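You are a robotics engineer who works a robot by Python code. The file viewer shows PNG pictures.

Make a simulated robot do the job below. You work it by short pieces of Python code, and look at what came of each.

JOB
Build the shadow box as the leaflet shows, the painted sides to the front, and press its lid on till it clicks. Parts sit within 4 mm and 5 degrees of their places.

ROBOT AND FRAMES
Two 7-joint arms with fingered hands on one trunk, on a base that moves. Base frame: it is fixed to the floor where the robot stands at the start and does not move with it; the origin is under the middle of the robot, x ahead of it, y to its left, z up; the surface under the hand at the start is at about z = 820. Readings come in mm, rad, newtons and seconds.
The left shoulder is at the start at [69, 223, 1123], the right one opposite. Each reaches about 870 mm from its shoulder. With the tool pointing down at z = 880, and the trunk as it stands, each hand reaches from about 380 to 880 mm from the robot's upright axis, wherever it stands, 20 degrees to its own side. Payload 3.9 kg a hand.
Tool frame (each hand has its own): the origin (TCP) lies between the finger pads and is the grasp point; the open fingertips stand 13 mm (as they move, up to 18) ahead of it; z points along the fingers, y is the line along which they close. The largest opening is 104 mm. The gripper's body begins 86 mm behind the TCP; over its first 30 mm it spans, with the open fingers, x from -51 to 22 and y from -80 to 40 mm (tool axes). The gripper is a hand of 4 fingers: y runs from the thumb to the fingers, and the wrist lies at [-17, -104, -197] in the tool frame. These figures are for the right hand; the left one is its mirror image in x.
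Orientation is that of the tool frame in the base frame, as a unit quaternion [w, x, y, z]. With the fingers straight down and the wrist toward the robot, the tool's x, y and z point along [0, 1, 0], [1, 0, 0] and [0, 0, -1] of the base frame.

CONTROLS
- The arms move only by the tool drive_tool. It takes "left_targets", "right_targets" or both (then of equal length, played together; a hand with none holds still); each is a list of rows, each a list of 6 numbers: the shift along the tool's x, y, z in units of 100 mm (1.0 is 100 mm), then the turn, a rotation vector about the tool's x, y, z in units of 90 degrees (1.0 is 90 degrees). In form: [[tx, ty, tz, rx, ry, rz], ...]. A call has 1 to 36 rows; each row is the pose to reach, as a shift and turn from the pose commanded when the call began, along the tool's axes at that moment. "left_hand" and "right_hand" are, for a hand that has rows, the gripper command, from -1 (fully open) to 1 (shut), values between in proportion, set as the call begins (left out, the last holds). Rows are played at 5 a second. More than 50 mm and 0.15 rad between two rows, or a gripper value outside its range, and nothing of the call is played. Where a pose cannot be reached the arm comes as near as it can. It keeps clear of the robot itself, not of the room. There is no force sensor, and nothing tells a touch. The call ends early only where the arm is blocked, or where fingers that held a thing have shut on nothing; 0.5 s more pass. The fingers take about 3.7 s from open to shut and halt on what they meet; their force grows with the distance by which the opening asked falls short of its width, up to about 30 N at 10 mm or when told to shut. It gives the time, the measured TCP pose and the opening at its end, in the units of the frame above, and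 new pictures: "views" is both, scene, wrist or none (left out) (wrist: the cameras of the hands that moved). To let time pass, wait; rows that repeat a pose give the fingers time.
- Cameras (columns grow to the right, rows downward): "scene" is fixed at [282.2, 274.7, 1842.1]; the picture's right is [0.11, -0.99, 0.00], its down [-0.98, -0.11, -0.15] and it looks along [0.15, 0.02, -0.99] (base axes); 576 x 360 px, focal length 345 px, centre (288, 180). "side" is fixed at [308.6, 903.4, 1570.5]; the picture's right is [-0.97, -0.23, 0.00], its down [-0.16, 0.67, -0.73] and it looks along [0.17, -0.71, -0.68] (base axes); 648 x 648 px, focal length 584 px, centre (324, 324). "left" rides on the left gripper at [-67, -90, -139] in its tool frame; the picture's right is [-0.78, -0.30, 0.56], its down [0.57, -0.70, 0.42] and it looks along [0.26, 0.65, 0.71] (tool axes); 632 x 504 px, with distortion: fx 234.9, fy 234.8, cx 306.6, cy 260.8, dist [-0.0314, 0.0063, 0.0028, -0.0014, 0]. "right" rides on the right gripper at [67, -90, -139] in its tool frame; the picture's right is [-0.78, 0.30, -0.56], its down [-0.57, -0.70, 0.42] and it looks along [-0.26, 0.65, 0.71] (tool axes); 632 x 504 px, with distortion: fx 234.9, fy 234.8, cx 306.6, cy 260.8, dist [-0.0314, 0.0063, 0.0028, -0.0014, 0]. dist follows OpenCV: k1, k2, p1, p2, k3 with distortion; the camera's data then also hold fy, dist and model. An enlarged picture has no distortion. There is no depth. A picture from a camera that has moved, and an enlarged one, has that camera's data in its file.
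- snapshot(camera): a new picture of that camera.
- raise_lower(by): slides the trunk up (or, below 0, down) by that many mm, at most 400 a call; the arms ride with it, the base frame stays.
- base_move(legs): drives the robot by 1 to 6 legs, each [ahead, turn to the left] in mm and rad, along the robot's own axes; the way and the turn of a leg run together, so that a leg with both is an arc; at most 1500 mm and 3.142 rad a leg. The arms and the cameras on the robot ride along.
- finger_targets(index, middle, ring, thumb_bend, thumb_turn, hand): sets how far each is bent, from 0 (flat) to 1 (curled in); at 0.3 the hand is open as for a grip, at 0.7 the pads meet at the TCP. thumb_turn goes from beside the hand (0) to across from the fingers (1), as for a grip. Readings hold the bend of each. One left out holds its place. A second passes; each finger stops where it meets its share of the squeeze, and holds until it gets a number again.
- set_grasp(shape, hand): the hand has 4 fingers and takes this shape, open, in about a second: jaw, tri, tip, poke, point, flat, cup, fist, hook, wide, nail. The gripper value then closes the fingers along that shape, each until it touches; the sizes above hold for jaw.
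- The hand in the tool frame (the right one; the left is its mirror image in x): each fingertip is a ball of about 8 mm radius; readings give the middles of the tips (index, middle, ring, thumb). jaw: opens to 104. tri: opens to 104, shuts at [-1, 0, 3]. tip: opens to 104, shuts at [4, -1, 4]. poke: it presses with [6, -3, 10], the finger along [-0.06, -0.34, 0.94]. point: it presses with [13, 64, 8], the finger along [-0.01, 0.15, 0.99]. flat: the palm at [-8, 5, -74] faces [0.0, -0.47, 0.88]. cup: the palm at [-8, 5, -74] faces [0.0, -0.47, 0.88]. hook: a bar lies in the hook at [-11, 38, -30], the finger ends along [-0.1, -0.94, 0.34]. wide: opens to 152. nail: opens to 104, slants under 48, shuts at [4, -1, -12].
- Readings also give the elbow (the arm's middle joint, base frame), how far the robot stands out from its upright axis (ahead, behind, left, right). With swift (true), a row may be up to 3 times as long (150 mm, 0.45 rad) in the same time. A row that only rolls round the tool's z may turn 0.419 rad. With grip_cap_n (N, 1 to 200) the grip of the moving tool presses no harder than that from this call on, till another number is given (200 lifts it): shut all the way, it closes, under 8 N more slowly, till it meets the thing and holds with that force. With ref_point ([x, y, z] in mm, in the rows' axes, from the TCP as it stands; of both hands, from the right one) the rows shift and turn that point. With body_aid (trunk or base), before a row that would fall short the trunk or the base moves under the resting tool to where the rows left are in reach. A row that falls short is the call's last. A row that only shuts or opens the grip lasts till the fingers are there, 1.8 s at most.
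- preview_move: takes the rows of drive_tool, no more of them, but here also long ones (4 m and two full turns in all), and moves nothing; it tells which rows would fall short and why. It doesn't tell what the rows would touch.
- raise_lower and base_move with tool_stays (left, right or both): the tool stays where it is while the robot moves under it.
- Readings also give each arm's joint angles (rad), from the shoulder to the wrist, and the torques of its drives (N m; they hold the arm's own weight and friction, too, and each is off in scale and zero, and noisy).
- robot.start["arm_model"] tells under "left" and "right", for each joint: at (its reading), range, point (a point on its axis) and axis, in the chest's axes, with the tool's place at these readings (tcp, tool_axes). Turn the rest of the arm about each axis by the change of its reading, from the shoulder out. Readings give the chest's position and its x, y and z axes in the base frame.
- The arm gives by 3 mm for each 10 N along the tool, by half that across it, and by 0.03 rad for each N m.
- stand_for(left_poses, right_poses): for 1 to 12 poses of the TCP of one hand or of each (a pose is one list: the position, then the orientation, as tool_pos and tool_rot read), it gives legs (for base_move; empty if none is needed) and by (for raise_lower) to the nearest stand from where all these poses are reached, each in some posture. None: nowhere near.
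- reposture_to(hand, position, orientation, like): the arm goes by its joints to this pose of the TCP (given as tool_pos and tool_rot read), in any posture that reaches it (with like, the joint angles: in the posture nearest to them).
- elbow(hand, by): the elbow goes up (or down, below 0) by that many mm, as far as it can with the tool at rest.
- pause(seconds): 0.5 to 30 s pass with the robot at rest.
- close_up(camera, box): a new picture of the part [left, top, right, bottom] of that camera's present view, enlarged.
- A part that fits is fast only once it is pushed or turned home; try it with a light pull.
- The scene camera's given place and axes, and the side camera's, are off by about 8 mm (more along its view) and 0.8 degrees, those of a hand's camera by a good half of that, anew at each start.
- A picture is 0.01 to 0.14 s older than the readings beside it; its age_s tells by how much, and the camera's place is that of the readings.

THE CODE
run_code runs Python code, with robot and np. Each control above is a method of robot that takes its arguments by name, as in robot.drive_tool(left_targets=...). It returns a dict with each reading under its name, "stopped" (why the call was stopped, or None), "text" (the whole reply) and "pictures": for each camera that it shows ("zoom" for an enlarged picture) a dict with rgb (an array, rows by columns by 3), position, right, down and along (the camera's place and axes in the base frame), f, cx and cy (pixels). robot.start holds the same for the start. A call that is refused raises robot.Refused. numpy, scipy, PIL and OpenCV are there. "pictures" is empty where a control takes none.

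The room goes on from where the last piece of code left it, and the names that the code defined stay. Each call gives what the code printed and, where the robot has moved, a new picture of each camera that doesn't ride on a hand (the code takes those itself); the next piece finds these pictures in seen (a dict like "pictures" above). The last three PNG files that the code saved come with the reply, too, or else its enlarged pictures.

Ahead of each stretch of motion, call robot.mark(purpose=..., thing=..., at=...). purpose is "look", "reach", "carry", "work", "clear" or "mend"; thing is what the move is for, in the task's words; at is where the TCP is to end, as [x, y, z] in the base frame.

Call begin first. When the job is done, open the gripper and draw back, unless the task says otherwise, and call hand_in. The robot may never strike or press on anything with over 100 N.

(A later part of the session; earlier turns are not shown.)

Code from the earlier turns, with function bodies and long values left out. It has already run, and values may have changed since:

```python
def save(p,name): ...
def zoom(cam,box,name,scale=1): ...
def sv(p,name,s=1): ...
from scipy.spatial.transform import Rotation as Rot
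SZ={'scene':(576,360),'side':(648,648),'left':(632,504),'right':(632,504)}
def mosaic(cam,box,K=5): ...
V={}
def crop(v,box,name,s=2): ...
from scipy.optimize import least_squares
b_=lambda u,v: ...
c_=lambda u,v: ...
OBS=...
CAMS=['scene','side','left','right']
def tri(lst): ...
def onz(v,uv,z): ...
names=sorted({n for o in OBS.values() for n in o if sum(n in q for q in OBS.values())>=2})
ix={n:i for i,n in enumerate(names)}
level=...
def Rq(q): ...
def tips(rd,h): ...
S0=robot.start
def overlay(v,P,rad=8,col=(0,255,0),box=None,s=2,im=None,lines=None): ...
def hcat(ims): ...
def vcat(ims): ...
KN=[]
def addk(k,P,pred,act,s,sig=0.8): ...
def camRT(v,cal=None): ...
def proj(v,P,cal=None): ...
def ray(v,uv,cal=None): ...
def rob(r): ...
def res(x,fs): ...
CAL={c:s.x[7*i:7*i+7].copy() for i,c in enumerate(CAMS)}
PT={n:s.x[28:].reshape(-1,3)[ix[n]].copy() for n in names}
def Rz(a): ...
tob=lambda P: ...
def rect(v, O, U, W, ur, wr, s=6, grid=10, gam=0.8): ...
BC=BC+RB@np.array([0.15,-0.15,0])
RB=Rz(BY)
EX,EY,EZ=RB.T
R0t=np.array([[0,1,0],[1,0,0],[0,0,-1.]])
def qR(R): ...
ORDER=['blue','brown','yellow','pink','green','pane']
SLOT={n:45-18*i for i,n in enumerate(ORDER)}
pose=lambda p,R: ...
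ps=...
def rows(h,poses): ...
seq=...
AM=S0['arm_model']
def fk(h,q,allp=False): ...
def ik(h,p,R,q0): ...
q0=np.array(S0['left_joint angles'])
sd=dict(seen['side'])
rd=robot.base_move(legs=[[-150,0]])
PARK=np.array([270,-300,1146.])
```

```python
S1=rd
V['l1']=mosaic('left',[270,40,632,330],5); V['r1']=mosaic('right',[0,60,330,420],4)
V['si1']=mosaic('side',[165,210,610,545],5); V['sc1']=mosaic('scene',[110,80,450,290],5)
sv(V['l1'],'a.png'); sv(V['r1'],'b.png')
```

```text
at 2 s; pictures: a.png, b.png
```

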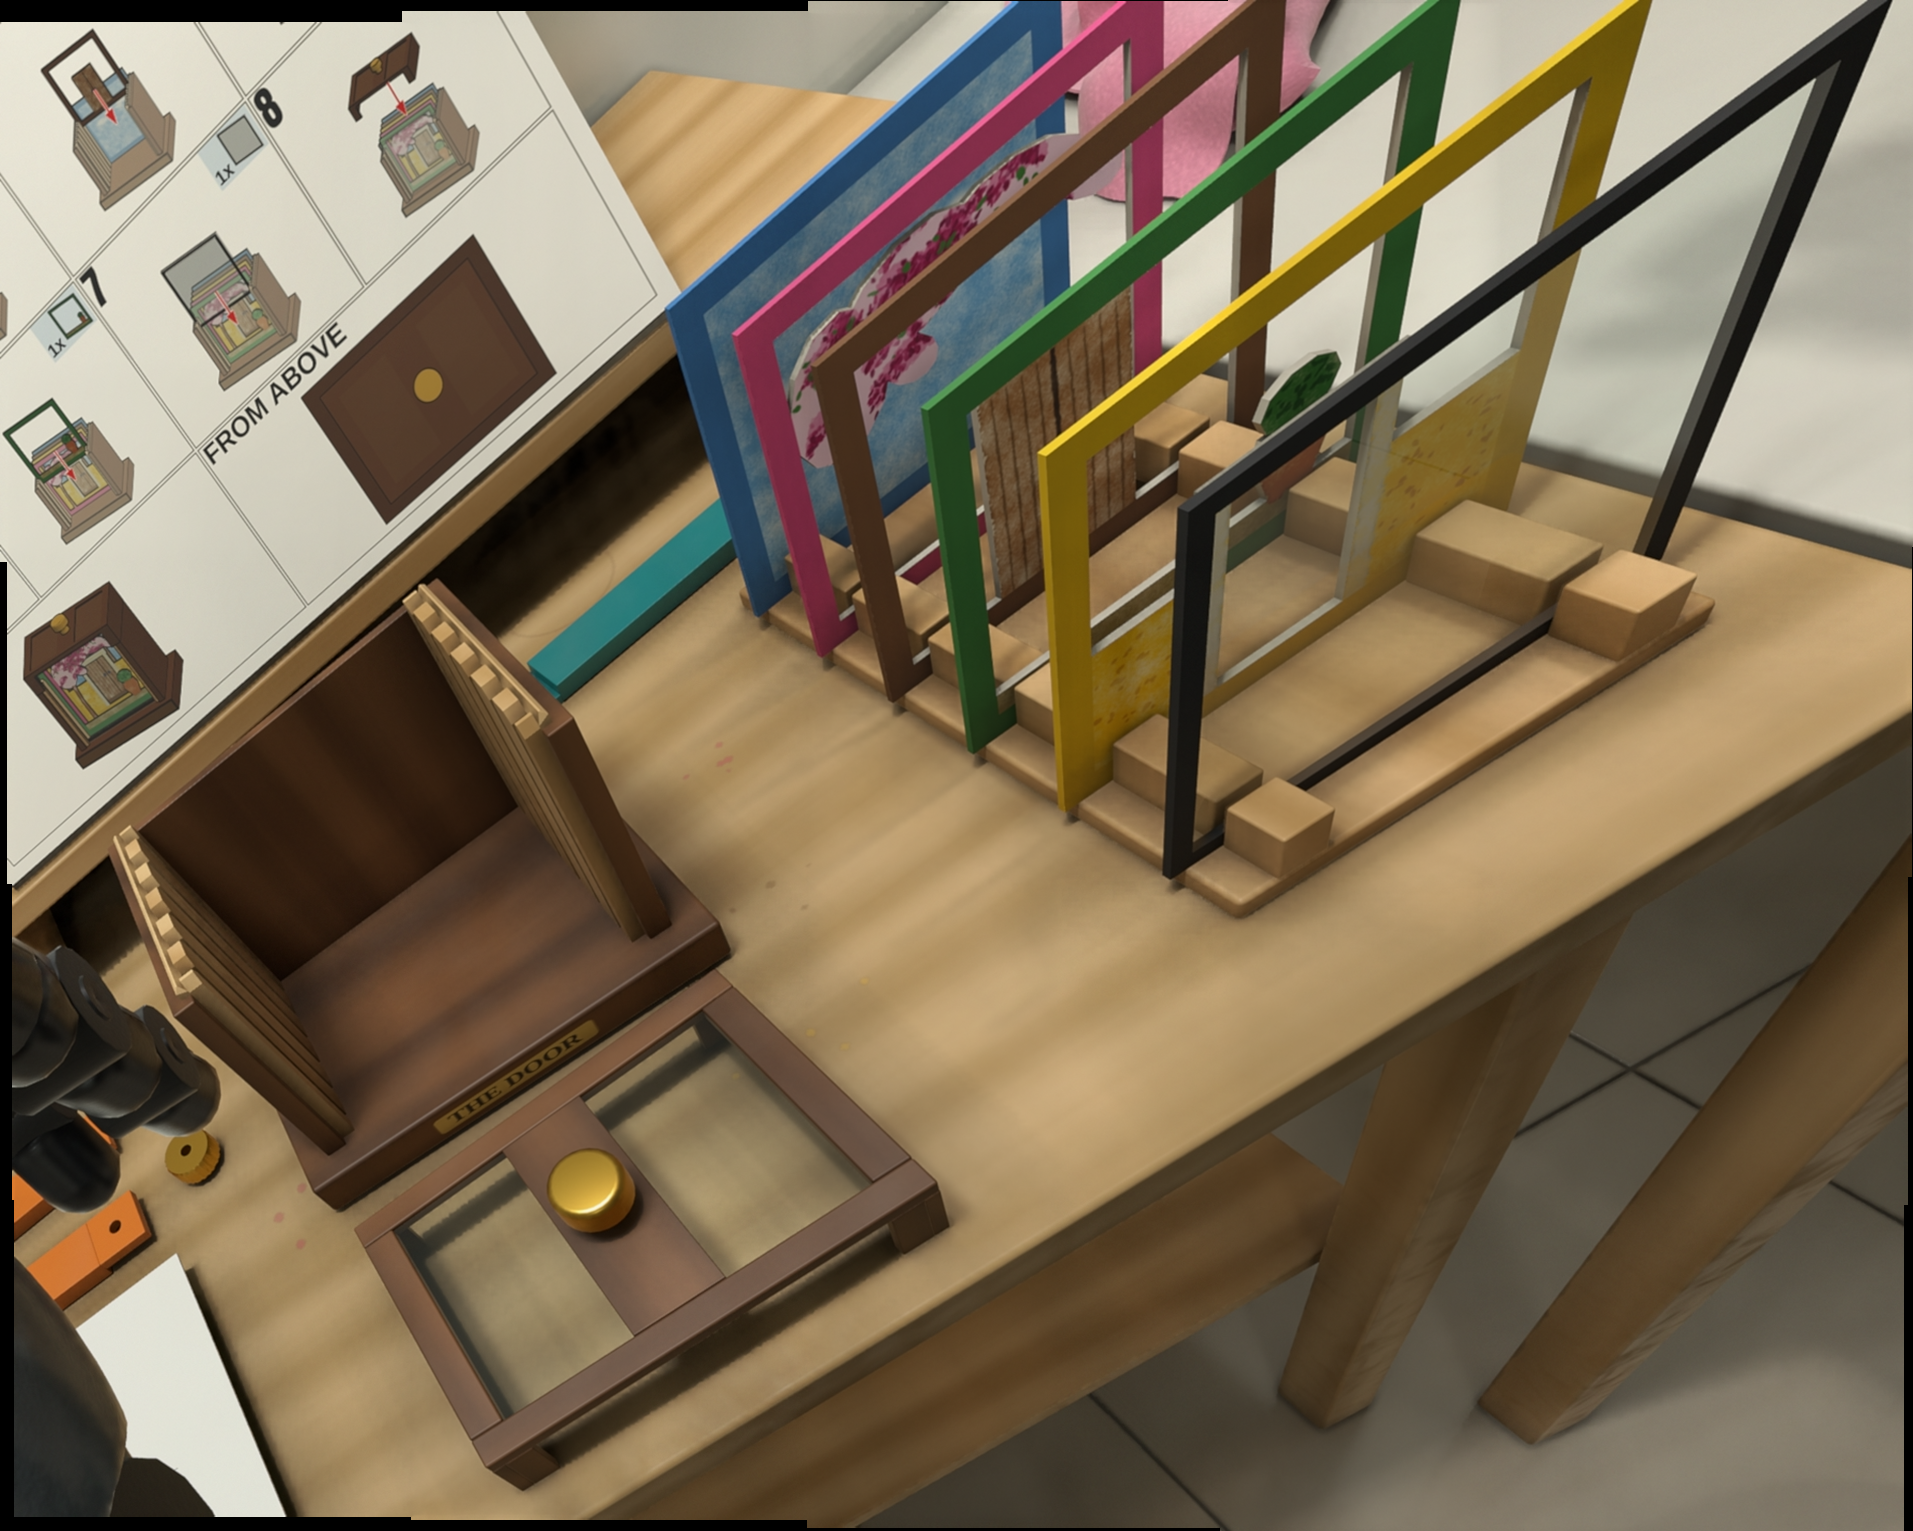

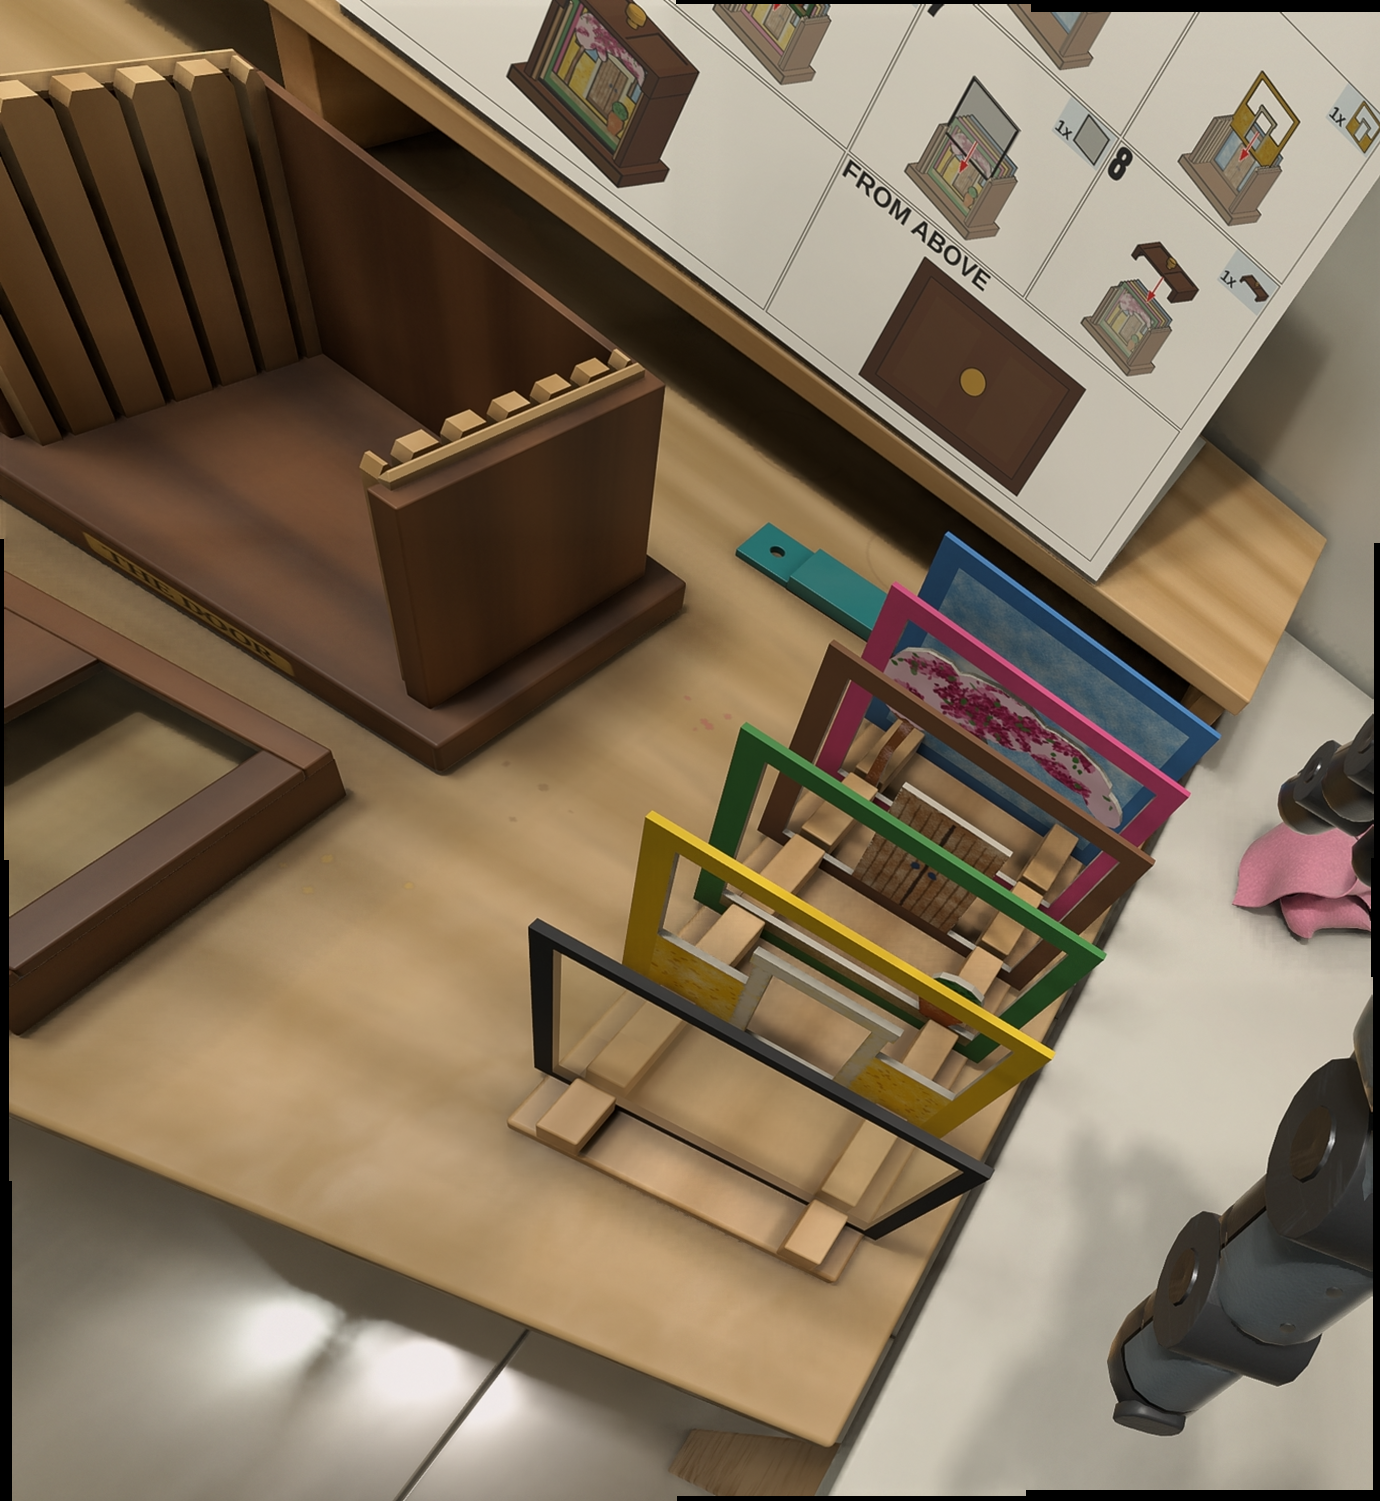

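```python
OBS['l1']=dict(blueL=(670,310),pinkL=(736,334),brownL=(815,366),greenL=(926,408),yellowL=(1043,455),paneL=(1185,510),blueLB=(760,617),pinkLB=(824,657),brownLB=(896,704),greenLB=(976,753),yellowLB=(1068,812),paneLB=(1173,879),
  bxBR=(436,578),bxFR=(573,717),bxFL=(177,1016),baFL=(314,1190),baFR=(719,924),liBL=(355,1230),liBR=(715,969),liFR=(936,1183),liFL=(487,1467),nutB=(185,1151),or1=(115,1226),st1=(770,884),st2=(804,907),st3=(279,1218),st4=(864,981),lfC=(428,385),lfBR=(556,373),lfTR=(473,235),lfBL=(387,525),lfTL=(302,398))
del OBS['l1']['or1']; OBS['l1']['or2']=(115,1226)
OBS['r1']=dict(blueL=(947,534),blueR=(1220,737),pinkL=(894,585),pinkR=(1189,795),brownL=(832,642),brownR=(1153,862),greenL=(744,726),greenR=(1104,958),yellowL=(649,814),yellowR=(1053,1057),paneL=(533,923),paneR=(991,1176),
  bxBR=(664,385),bxFR=(395,508),baBR=(685,584),baFR=(437,745),liBR=(331,752),tealL=(777,551),st1=(543,787),st2=(512,819),st4=(409,885),lfC=(973,382),lfBR=(1017,496),lfTR=(1086,390),lfBL=(859,374),lfTL=(925,257),paneLB=(535,1067),greenLB=(693,898),brownLB=(758,830))
OBS['si0']['paneL']=None; del OBS['si0']['paneL']
def bundle(verbose=True):
    global CAL,PT,names,ix
    names=sorted({n for o in OBS.values() for n in o if sum(n in q for q in OBS.values())>=2}); ix={n:i for i,n in enumerate(names)}
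    P0=np.array([PT[n] if n in PT else tri([(V[k],o[n]) for k,o in OBS.items() if n in o]) for n in names])
    hv=[k for k in OBS if V[k]['cam'] in('left','right')]; nh=6*len(hv)
    def res(x):
        cal={c:np.r_[x[6*i:6*i+6],0] for i,c in enumerate(CAMS)}; P=x[24+nh:].reshape(-1,3); r=[]
        for i,k in enumerate(hv):
            V[k]['adj']=x[24+6*i:30+6*i].copy(); r.append(V[k]['adj']/np.array([.6,.6,.6,.0012,.0012,.0012]))
        for k,o in OBS.items():
            ns=[n for n in o if n in ix]
            r.append(rob(((proj(V[k],P[[ix[n] for n in ns]],cal)-np.array([o[n] for n in ns]))/(0.5 if k=='sc0' else 0.8)).ravel()))
        for c in CAMS:
            s=1 if c in('scene','side') else 0.55
            r.append(cal[c][:3]/(np.array([5,5,18])*s)); r.append(cal[c][3:6]/np.radians(0.5*s))
        for g in level:
            z=P[[ix[n] for n in g],2]; r.append((z-z.mean())/0.2)
        for k,Q,uv,sig in KN:
            r.append((proj(V[k],Q,cal)-uv)*np.linalg.norm(Q-V[k]['position'])/V[k]['f']/sig)
        return np.concatenate(r)
    s=least_squares(res,np.r_[np.concatenate([CAL[c][:6] for c in CAMS]),np.zeros(nh),P0.ravel()],x_scale='jac'); res(s.x)
    CAL={c:np.r_[s.x[6*i:6*i+6],0] for i,c in enumerate(CAMS)}; PT={n:s.x[24+nh:].reshape(-1,3)[ix[n]].copy() for n in names}
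    print('cost',s.cost)
    for c in CAMS: print(c,CAL[c][:3],np.degrees(CAL[c][3:6]))
    for k in hv: print(k,V[k]['adj'][:3],np.degrees(V[k]['adj'][3:]))
    if verbose:
        for n in names: print(n,PT[n],[round(float(np.linalg.norm(proj(V[k],PT[n])-o[n])),1) for k,o in OBS.items() if n in o])
bundle()
sv(vcat([overlay(V['si1'],tips(S1,'left'),s=1.6),overlay(V['sc1'],tips(S1,'left')),overlay(V['sc1'],tips(S1,'right'))]),'a.png')
```

```text
cost 111.51891088370704
scene [ 4.87 -8.53  6.17] [-0.65  0.59  0.27]
side [-2.98  3.48 -6.28] [-0.73 -0.    0.23]
left [-2.1  0.  11.5] [-0.06 -0.06  0.15]
right [ 0.3  -1.05 -9.7 ] [ 0.37 -0.2   0.21]
l0 [ 0.07  0.52 -0.02] [0.04 0.06 0.09]
r0 [-0.04 -0.45  0.69] [ 0.02 -0.02 -0.  ]
l1 [-0.01 -0.43  0.04] [-0.03 -0.05 -0.09]
r1 [ 0.06  0.47 -0.64] [0.   0.01 0.01]
baBR [587.91 322.55 841.82] [0.2, 0.4, 0.6]
baFL [456.98 525.56 843.57] [0.4, 1.4, 0.9, 1.8]
baFR [449.16 327.72 843.54] [0.6, 0.4, 2.9, 1.0, 2.2]
blueL [590.59 218.73 980.06] [0.4, 0.2, 1.4, 0.2, 2.2, 0.6]
blueLB [589.65 218.53 830.08] [0.5, 1.2, 0.3]
blueR [592.21  69.46 980.01] [0.5, 0.4, 0.8, 1.6, 0.9]
brownL [506.53 218.28 980.01] [0.1, 1.3, 0.3, 0.2, 0.2, 1.0]
brownLB [499.84 217.89 829.8 ] [0.2, 0.5, 1.3, 1.6, 0.9]
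brownR [508.01  68.93 980.07] [0.2, 0.1, 0.8, 1.1]
bxBL [582.75 507.35 966.01] [0.2, 0.4]
bxBR [575.64 336.36 966.12] [1.0, 0.4, 1.2, 1.8, 0.6]
bxFL [468.23 511.64 966.06] [0.4, 1.4, 3.2, 3.2]
bxFR [460.97 341.15 966.08] [1.2, 2.9, 0.9, 0.2]
greenL [455.92 217.76 980.09] [0.3, 0.4, 0.2, 0.5, 0.7]
greenLB [454.54 217.56 830.51] [1.4, 0.4, 1.1, 1.1, 0.6]
greenR [457.35  68.23 980.  ] [0.4, 0.9, 0.4, 0.7]
lfBL [702.57 320.87 925.4 ] [2.5, 0.6, 1.0, 0.8, 0.5]
lfBR [704.71 223.37 924.86] [0.8, 0.7, 0.8, 0.5, 0.2]
lfC [720.74 272.37 954.97] [0.5, 0.6, 0.6, 0.3, 0.5]
lfTL [737.02 321.28 984.09] [0.5, 0.1, 0.5, 0.2]
lfTR [738.52 223.71 984.07] [0.1, 0.7, 0.1, 0.8, 0.1]
liBL [418.7  514.36 855.74] [0.1, 0.6, 1.1, 0.3]
liBR [422.51 343.   855.82] [0.4, 0.5, 0.8, 1.4, 1.3]
liFL [302.89 511.55 855.81] [0.7, 0.5, 0.2, 0.4]
liFR [306.63 340.62 855.82] [0.7, 0.8, 0.5, 1.5]
nutA [653.81 425.22 835.59] [0.6, 0.9, 0.2]
nutB [532.87 577.81 835.59] [0.6, 0.5, 0.2, 1.1]
nutC [646.37 636.32 835.63] [0.2, 1.1]
or1 [586.55 631.58 834.55] [0.1, 0.1]
or2 [521.7  630.26 833.84] [0.1, 0.5, 0.3]
paneL [366.04 217.1  979.99] [0.6, 0.2, 0.5]
paneLB [364.81 216.93 830.51] [0.6, 1.4, 0.8, 1.3, 0.1]
paneR [367.49  67.12 979.25] [0.4, 1.1, 0.7, 0.8]
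pinkL [548.99 218.35 980.07] [0.4, 0.6, 0.9, 0.1, 0.6, 0.7]
pinkLB [544.69 218.   830.24] [0.5, 0.5, 0.2]
pinkR [550.56  69.22 980.05] [0.4, 0.5, 0.5, 0.9, 0.6]
st1 [467.42 297.93 820.65] [0.5, 0.3, 0.0, 1.1, 1.2, 0.3]
st2 [448.12 295.77 820.69] [0.2, 1.0, 0.4, 0.4, 1.1, 0.7]
st3 [474.94 552.85 820.61] [0.3, 0.2, 0.9]
st4 [403.9  301.42 820.67] [0.5, 0.5, 0.7, 0.8, 0.3]
tealL [653.29 314.2  826.77] [0.1, 0.4, 0.1, 0.6]
tealR [662.4  104.73 826.82] [0.2, 0.4]
yellowL [411.04 217.62 980.13] [0.2, 0.5, 0.8, 0.5, 0.7]
yellowLB [409.48 217.09 830.13] [1.4, 0.7, 0.3, 0.8]
yellowR [412.4   67.7  979.99] [0.3, 1.2, 0.1, 0.3]
at 2 s; pictures: none, as the robot has not moved
```

View /workdir/runs/start0/a.png

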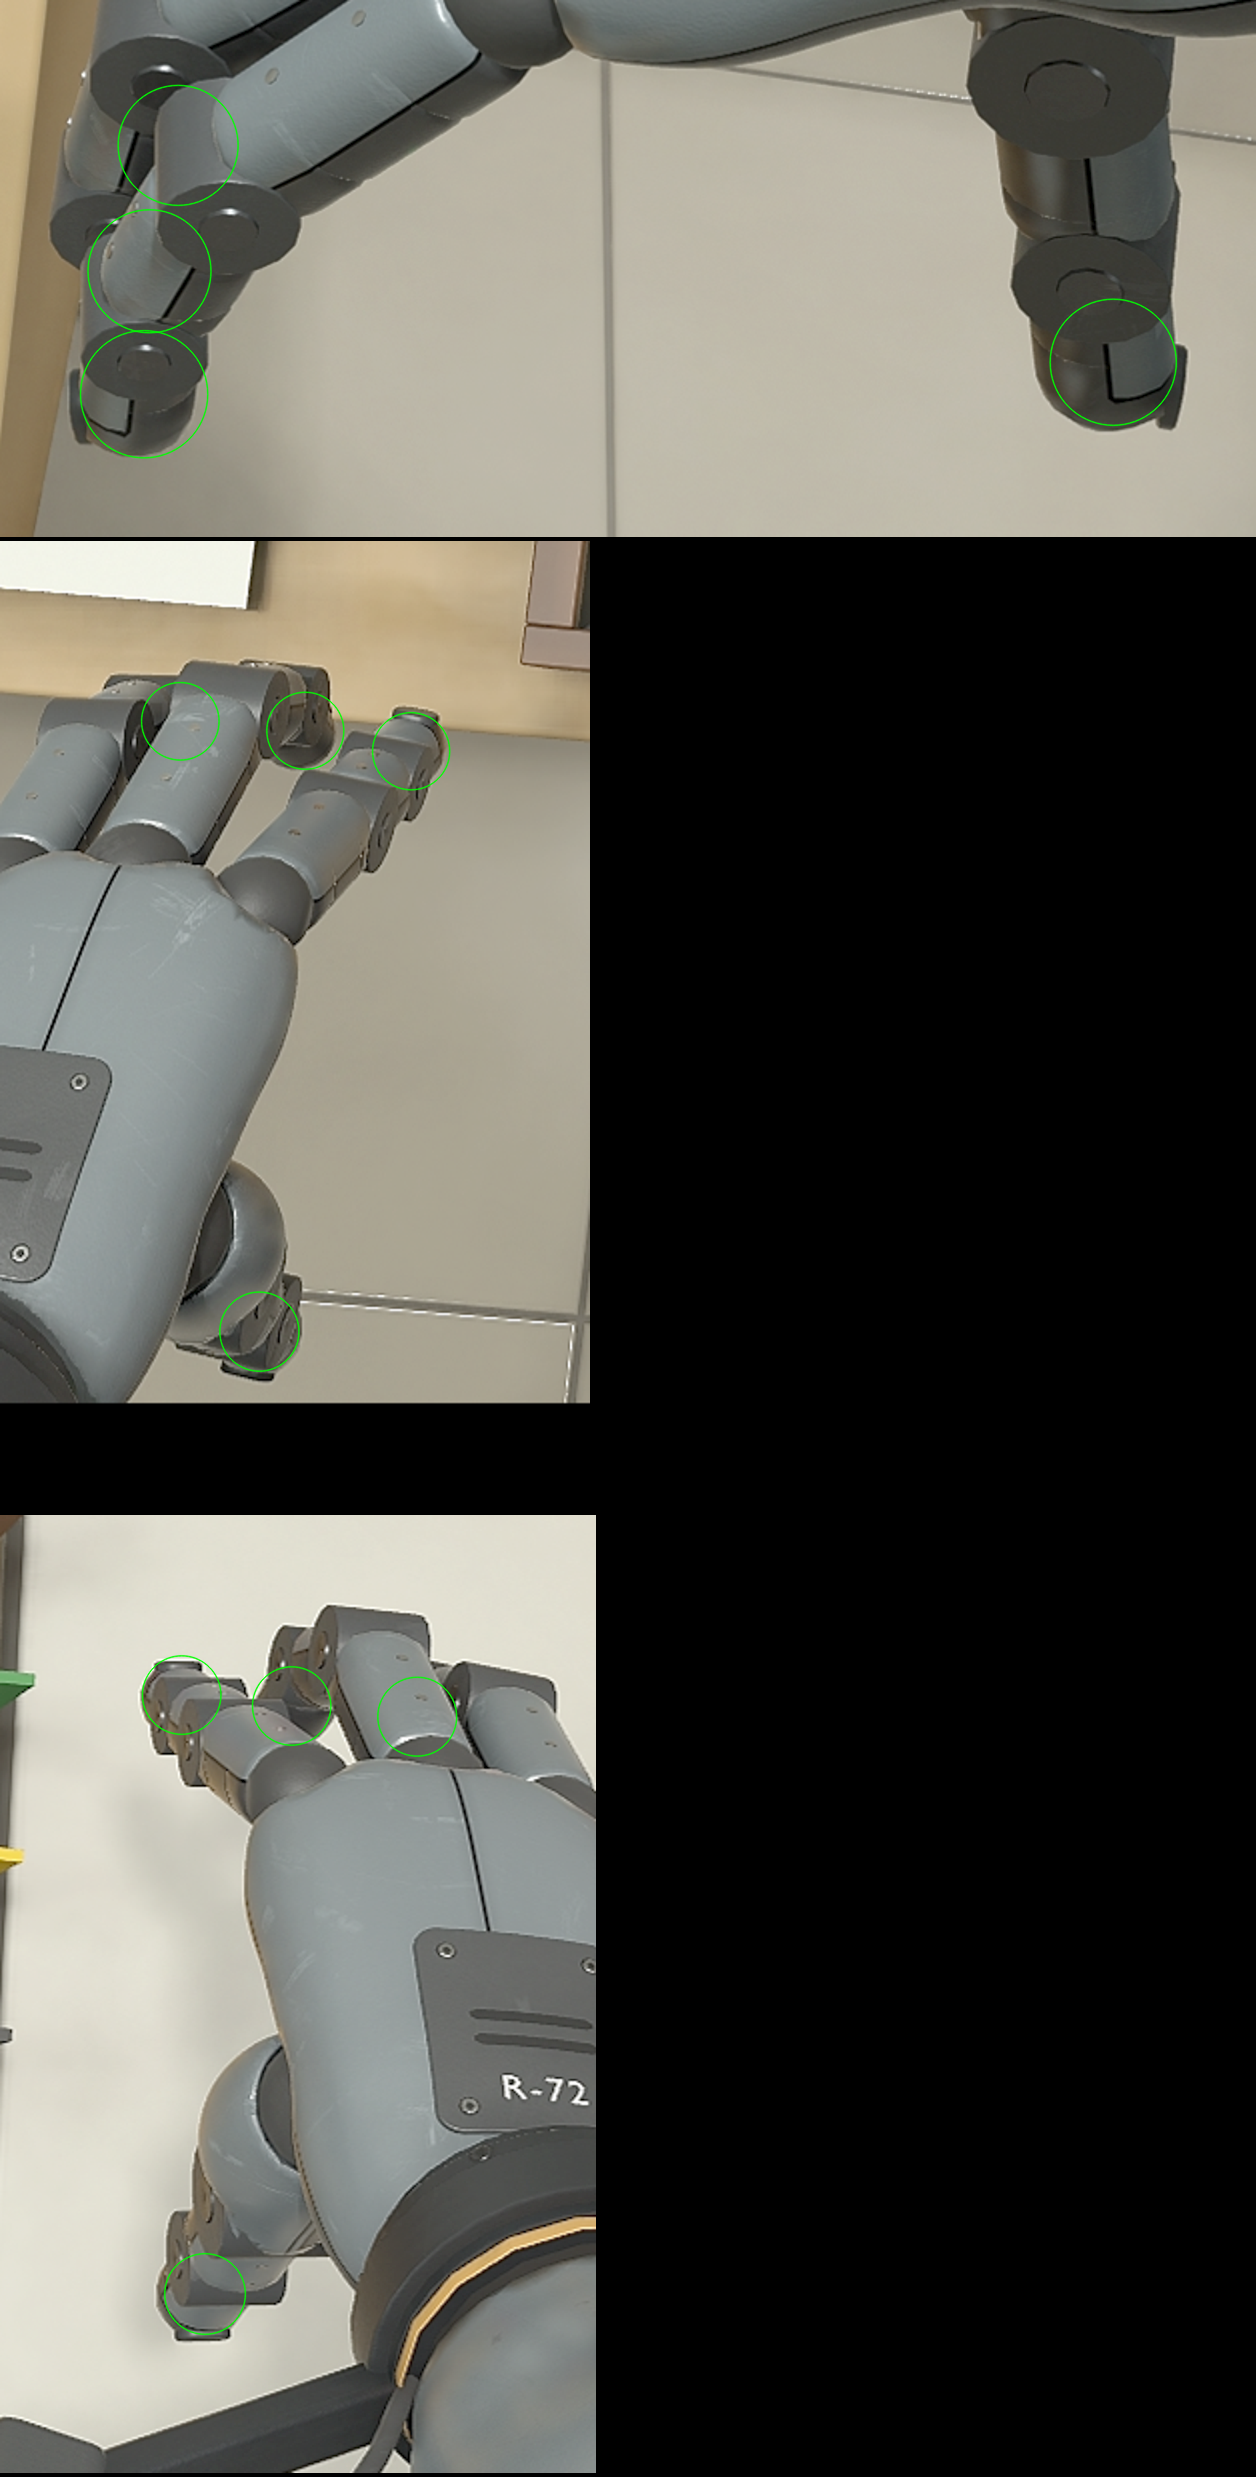

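```python
from scipy.spatial.transform import Slerp
TOP={n:(PT[n+'L']+PT[n+'R'])/2 for n in ORDER}
BC=np.mean([PT[n] for n in['bxBL','bxBR','bxFL','bxFR']],0)+RB@np.array([0.15,0,0])
CMD={'left':(np.array([220.4,480.6,1117.7]),R0t.copy()),'right':(np.array([365.7,64.8,1147.2]),R0t.copy())}
def path(p0,R0,wps,acc=9.):
    # wps: (pos,R,blend radius,max step on the leg to it)
    P=[np.array(p0,float)]+[np.array(w[0],float) for w in wps]; Rs=[R0]+[w[1] for w in wps]
    L=[max(np.linalg.norm(P[i+1]-P[i]),1e-3) for i in range(len(wps))]; S=np.r_[0,np.cumsum(L)]
    u=np.linspace(0,S[-1],max(200,int(S[-1]*2)))
    X=np.stack([np.interp(u,S,[p[k] for p in P]) for k in range(3)],1)
    for i in range(1,len(P)-1):
        r=wps[i-1][2]; ra,rb=(r if isinstance(r,tuple) else (r,r))
        if ra<=0: continue
        a=P[i]+(P[i-1]-P[i])/L[i-1]*ra; b=P[i]+(P[i+1]-P[i])/L[i]*rb
        m=(u>=S[i]-ra)&(u<=S[i]+rb); t=((u[m]-S[i]+ra)/(ra+rb))[:,None]
        X[m]=(1-t)**2*a+2*t*(1-t)*P[i]+t*t*b
    ds=np.maximum(np.linalg.norm(np.diff(X,axis=0),axis=1),1e-6)
    v=np.array([wps[min(max(np.searchsorted(S,a)-1,0),len(wps)-1)][3] for a in u],float); v[0]=v[-1]=0.3
    for i in range(1,len(v)): v[i]=min(v[i],np.sqrt(v[i-1]**2+2*acc*ds[i-1]))
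    for i in range(len(v)-2,-1,-1): v[i]=min(v[i],np.sqrt(v[i+1]**2+2*acc*ds[i]))
    T=np.r_[0,np.cumsum(2*ds/(v[1:]+v[:-1]))]; n=max(1,int(np.ceil(T[-1])))
    tt=np.linspace(0,T[-1],n+1)[1:]; uu=np.clip(np.interp(tt,T,u),0,S[-1])
    sl=Slerp(S,Rot.from_matrix(np.array(Rs)))
    return [(np.array([np.interp(t,T,X[:,k]) for k in range(3)]),sl(a).as_matrix()) for t,a in zip(tt,uu)]
LOG=[]
def report(rd,h='left'):
    p,R=CMD[h]
    print('t',rd['time'],'stopped',rd['stopped'],'pos',rd[h+'_tool_pos'],'err',np.array(rd[h+'_tool_pos'])-p,'rot err',np.degrees(Rot.from_matrix(Rq(rd[h+'_tool_rot'])@R.T).as_rotvec()),'open',rd[h+'_opening'])
    print('  tips',rd[h+'_fingertips'],'bend',rd[h+'_bend']); print('  q',rd[h+'_joint angles'],'tq',rd[h+'_joint torques'],'chest',rd['chest position'])
def go(wps,hand=None,cap=None,right=None,acc=9.,pre=0,post=0):
    global rd
    ps=[CMD['left']]*pre+(path(*CMD['left'],wps,acc) if wps else []); ps+=[ps[-1]]*post; kw={}
    if right is not None:
        pr=path(*CMD['right'],right,acc); n=max(len(ps),len(pr)); ps+=[ps[-1]]*(n-len(ps)); pr+=[pr[-1]]*(n-len(pr)); kw['right_targets']=rows('right',pr)
    assert len(ps)<=36,len(ps)
    if hand is not None: kw['left_hand']=float(hand)
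    if cap is not None: kw['grip_cap_n']=cap
    rd=robot.drive_tool(left_targets=rows('left',ps),**kw)
    CMD['left']=ps[-1]
    if right is not None: CMD['right']=pr[-1]
    LOG.append((CMD['left'],rd)); print('rows',len(ps)); report(rd)
    if rd['stopped']: print(rd['text']); raise RuntimeError('stopped')
    return rd
gv=lambda mm:1-2*mm/104
RR=Rz(0.58)@R0t
tgt=TOP['blue']+[0,0,24]
robot.mark(purpose='reach',thing='blue sky panel',at=[float(a) for a in TOP['blue']+[0,0,-3]])
r=robot.set_grasp(shape='tri',hand='left'); print(r['left_fingertips'],r['left_bend'])
go([(tgt+[0,0,50],RR,(130,40),40),(tgt,RR,0,20)],hand=gv(26),right=[(np.array([340,-170,1147.]),R0t,0,30)])
def around(cam,P,half,K=5):
    v=dict(robot.snapshot(camera=cam)['pictures'][cam]); v['cam']=cam
    uv=proj(v,np.atleast_2d(P)); W,H=SZ[cam]
    return mosaic(cam,[max(0,uv[:,0].min()-half),max(0,uv[:,1].min()-half),min(W,uv[:,0].max()+half),min(H,uv[:,1].max()+half)],K)
tp=tips(rd,'left')
a=around('side',tp,50,6); b=around('left',np.r_[tp,[PT['blueL'],PT['blueR']]],40,3)
ln=[(PT['blueL'],PT['blueR']),(PT['pinkL'],PT['pinkR'])]
sv(overlay(a,tp,box=(0,0)+a['rgb'].shape[1::-1],s=1.5,lines=ln),'a.png'); sv(overlay(b,tp,box=(0,0)+b['rgb'].shape[1::-1],s=1.3,lines=ln),'b.png')
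```

```text
[[-12.2, 58.6, 3.6], [10.4, 60.4, 4.3], [29.6, -7.9, -48.9], [0.5, -59.7, 1.6]] [0.3, 0.3, 0.92, 0.3, 0.98]
rows 18
t 6.8 stopped None pos [592.8, 144.3, 1003.4] err [ 1.4   0.2  -0.64] rot err [-0.    0.16 -0.09] open 26.3
  tips [[-8.9, 20.9, 4.1], [10.8, 20.0, 4.3], [30.0, -6.9, -53.4], [0.0, -22.3, 3.0]] bend [0.6, 0.6, 0.95, 0.59, 1.0]
  q [1.22, 0.73, -0.846, 1.388, 0.874, -1.377, 0.803] tq [27.34, 8.8, 6.61, 3.76, -1.68, 0.18, 0.13] chest [-146.2, -0.5, 1123.3]
at 7 s; pictures: scene, side, a.png, b.png
```

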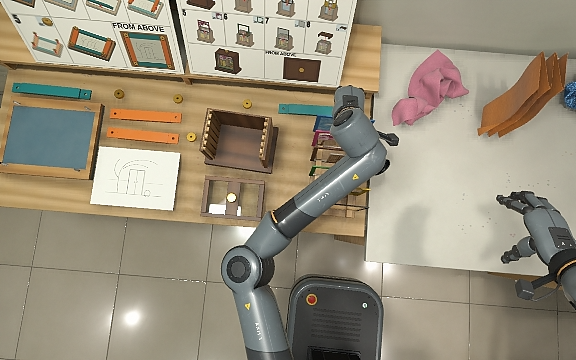

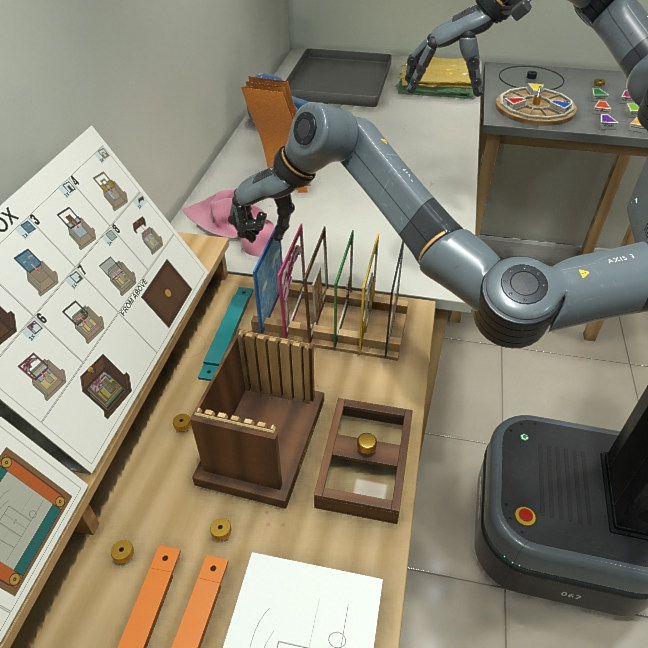

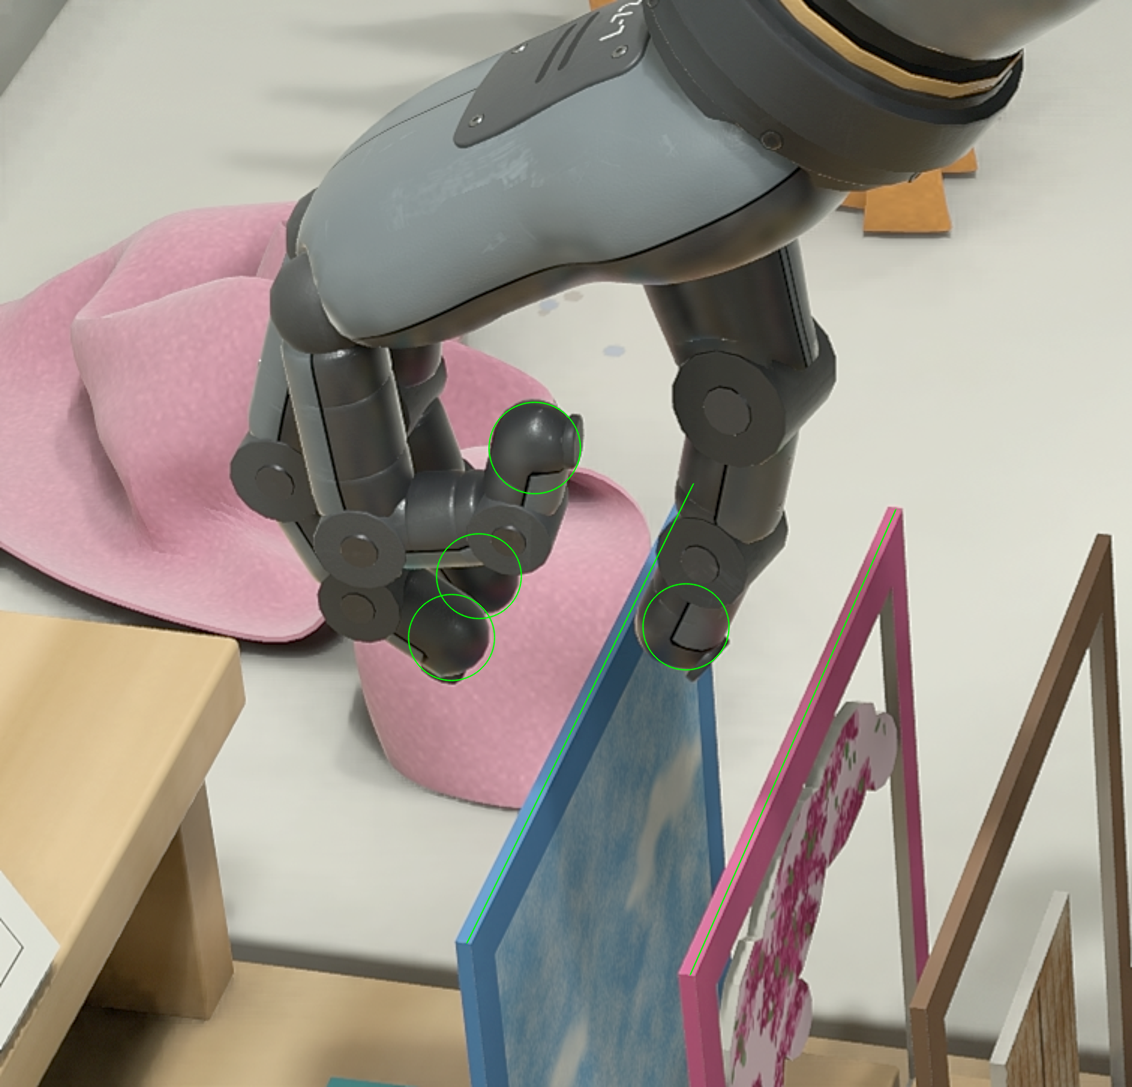

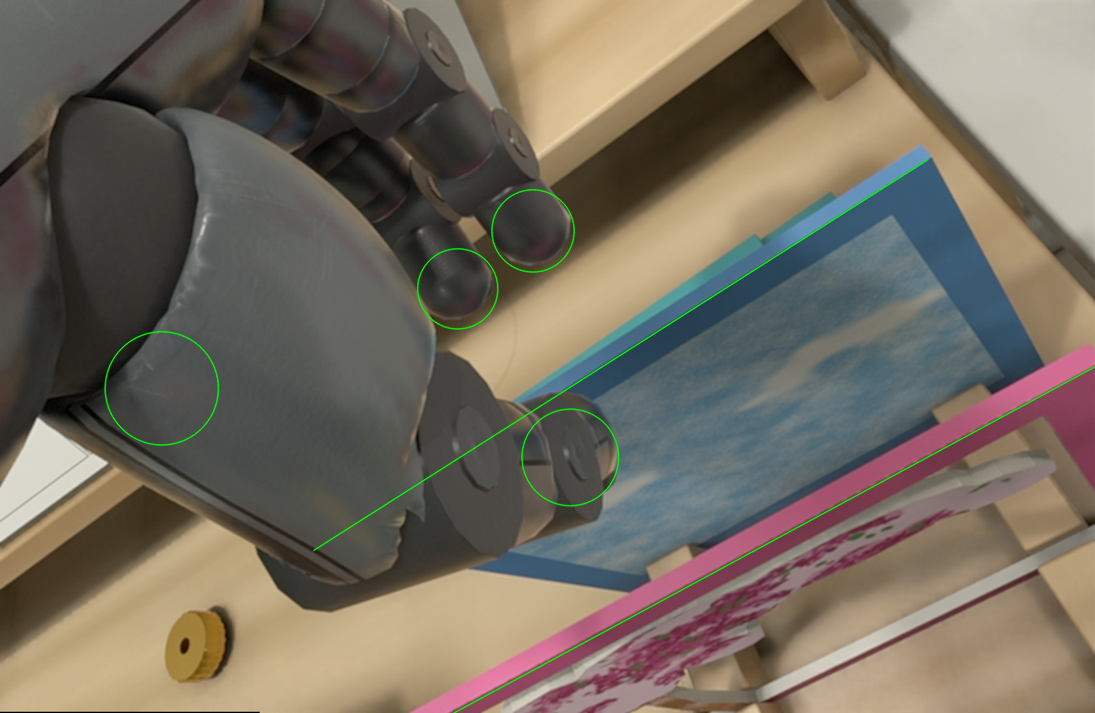

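```python
g=TOP['blue']+[0,0,-2]
go([(g,RR,0,14)])
go([],hand=1,cap=20,pre=1)
tp=tips(rd,'left')
a=around('side',tp,50,6); b=around('left',np.r_[tp,[PT['blueL'],PT['blueR']]],40,3)
sv(overlay(a,tp,box=(0,0)+a['rgb'].shape[1::-1],s=1.5,lines=ln),'a.png'); sv(overlay(b,tp,box=(0,0)+b['rgb'].shape[1::-1],s=1.3,lines=ln),'b.png')
```

```text
rows 4
t 8.1 stopped None pos [592.2, 144.8, 978.2] err [0.8  0.7  0.16] rot err [-0.08  0.24 -0.09] open 26.3
  tips [[-8.9, 20.9, 4.1], [10.8, 20.0, 4.3], [30.0, -6.9, -53.4], [0.0, -22.3, 3.0]] bend [0.6, 0.6, 0.95, 0.59, 1.0]
  q [1.19, 0.74, -0.885, 1.403, 0.864, -1.33, 0.831] tq [27.41, 8.98, 6.53, 3.92, -1.62, 0.19, 0.04] chest [-147.5, -0.1, 1121.5]
rows 1
t 10.0 stopped None pos [592.5, 144.7, 978.0] err [ 1.1   0.6  -0.04] rot err [-0.08  0.08  0.07] open 0.2
  tips [[-6.8, 4.0, 3.8], [11.6, 4.1, 3.1], [29.7, -7.2, -59.8], [-0.3, -9.7, 1.6]] bend [0.71, 0.71, 0.98, 0.68, 1.0]
  q [1.19, 0.74, -0.885, 1.401, 0.864, -1.328, 0.831] tq [27.55, 8.48, 6.35, 3.8, -1.54, 0.06, 0.13] chest [-147.4, -0.1, 1121.5]
at 10 s; pictures: scene, side, a.png, b.png
```

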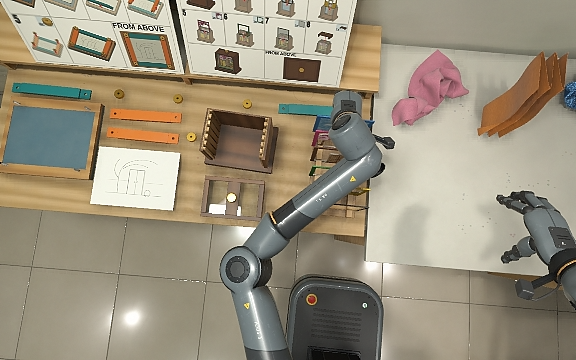

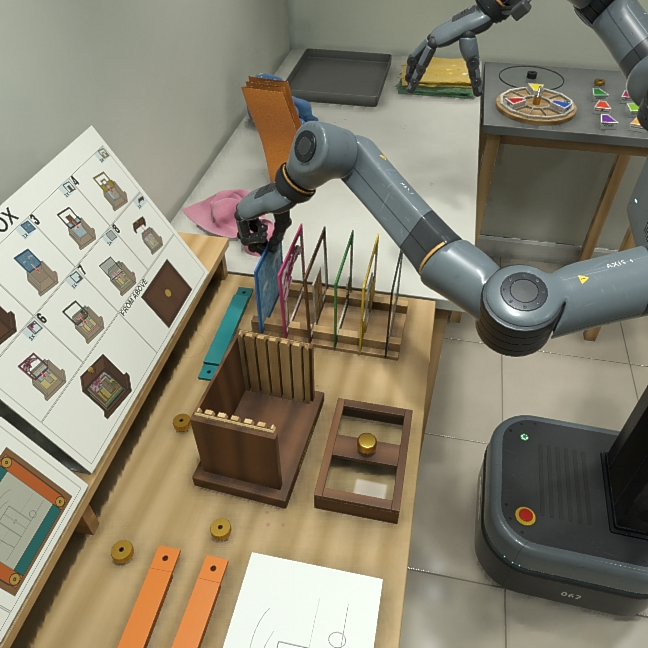

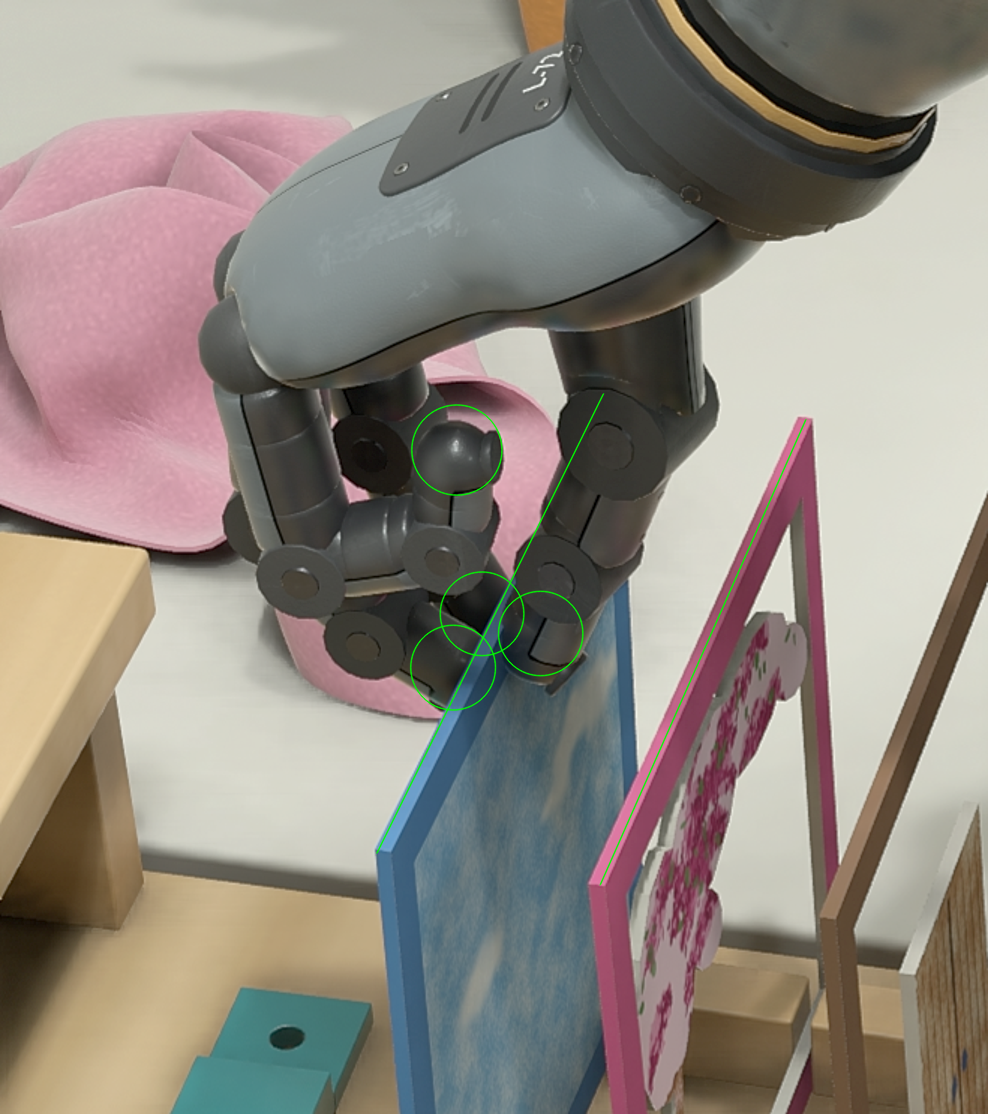

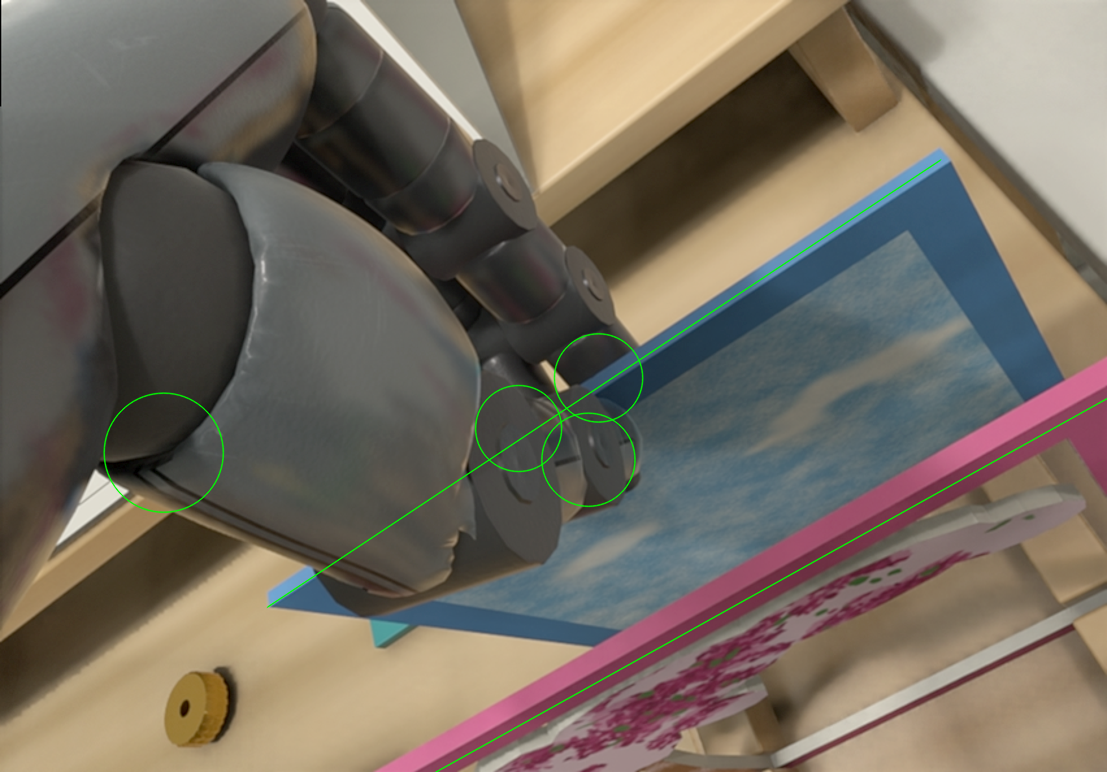

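```python
RBt=RB@R0t
def slotp(n,z,off=1.5): 
    p=BC+EX*(SLOT[n]+off); p[2]=z; return p
robot.mark(purpose='carry',thing='blue sky panel',at=[float(a) for a in slotp('blue',992)])
up=g.copy(); up[2]=1146
h=slotp('blue',1138)
go([(up,RR,(85,90),34),(h,RBt,0,38)],acc=7)
def views():
    global A,B,C
    p=CMD['left'][0]
    Q=[p+[0,y,z] for y in(-80,80) for z in(5,-175)]
    A=around('side',Q,30,5); B=around('left',Q,25,4); C=around('scene',Q,18,5)
views()
sv(A,'a.png'); sv(B,'b.png'); sv(C,'c.png',1.5)
```

```text
rows 17
t 13.8 stopped None pos [570.2, 423.1, 1139.1] err [1.69 0.82 1.1 ] rot err [ 0.08  0.08 -0.16] open 0.2
  tips [[-6.8, 4.0, 3.8], [10.9, 3.5, 4.3], [29.7, -4.9, -64.2], [-0.3, -9.7, 1.6]] bend [0.7, 0.71, 1.0, 0.68, 1.0]
  q [1.332, 1.089, -0.623, 1.058, 1.223, -1.45, 0.126] tq [26.91, 9.75, 4.8, 4.07, -1.08, 0.25, 0.14] chest [-147.3, -0.0, 1121.5]
at 14 s; pictures: scene, side, a.png, b.png, c.png
```

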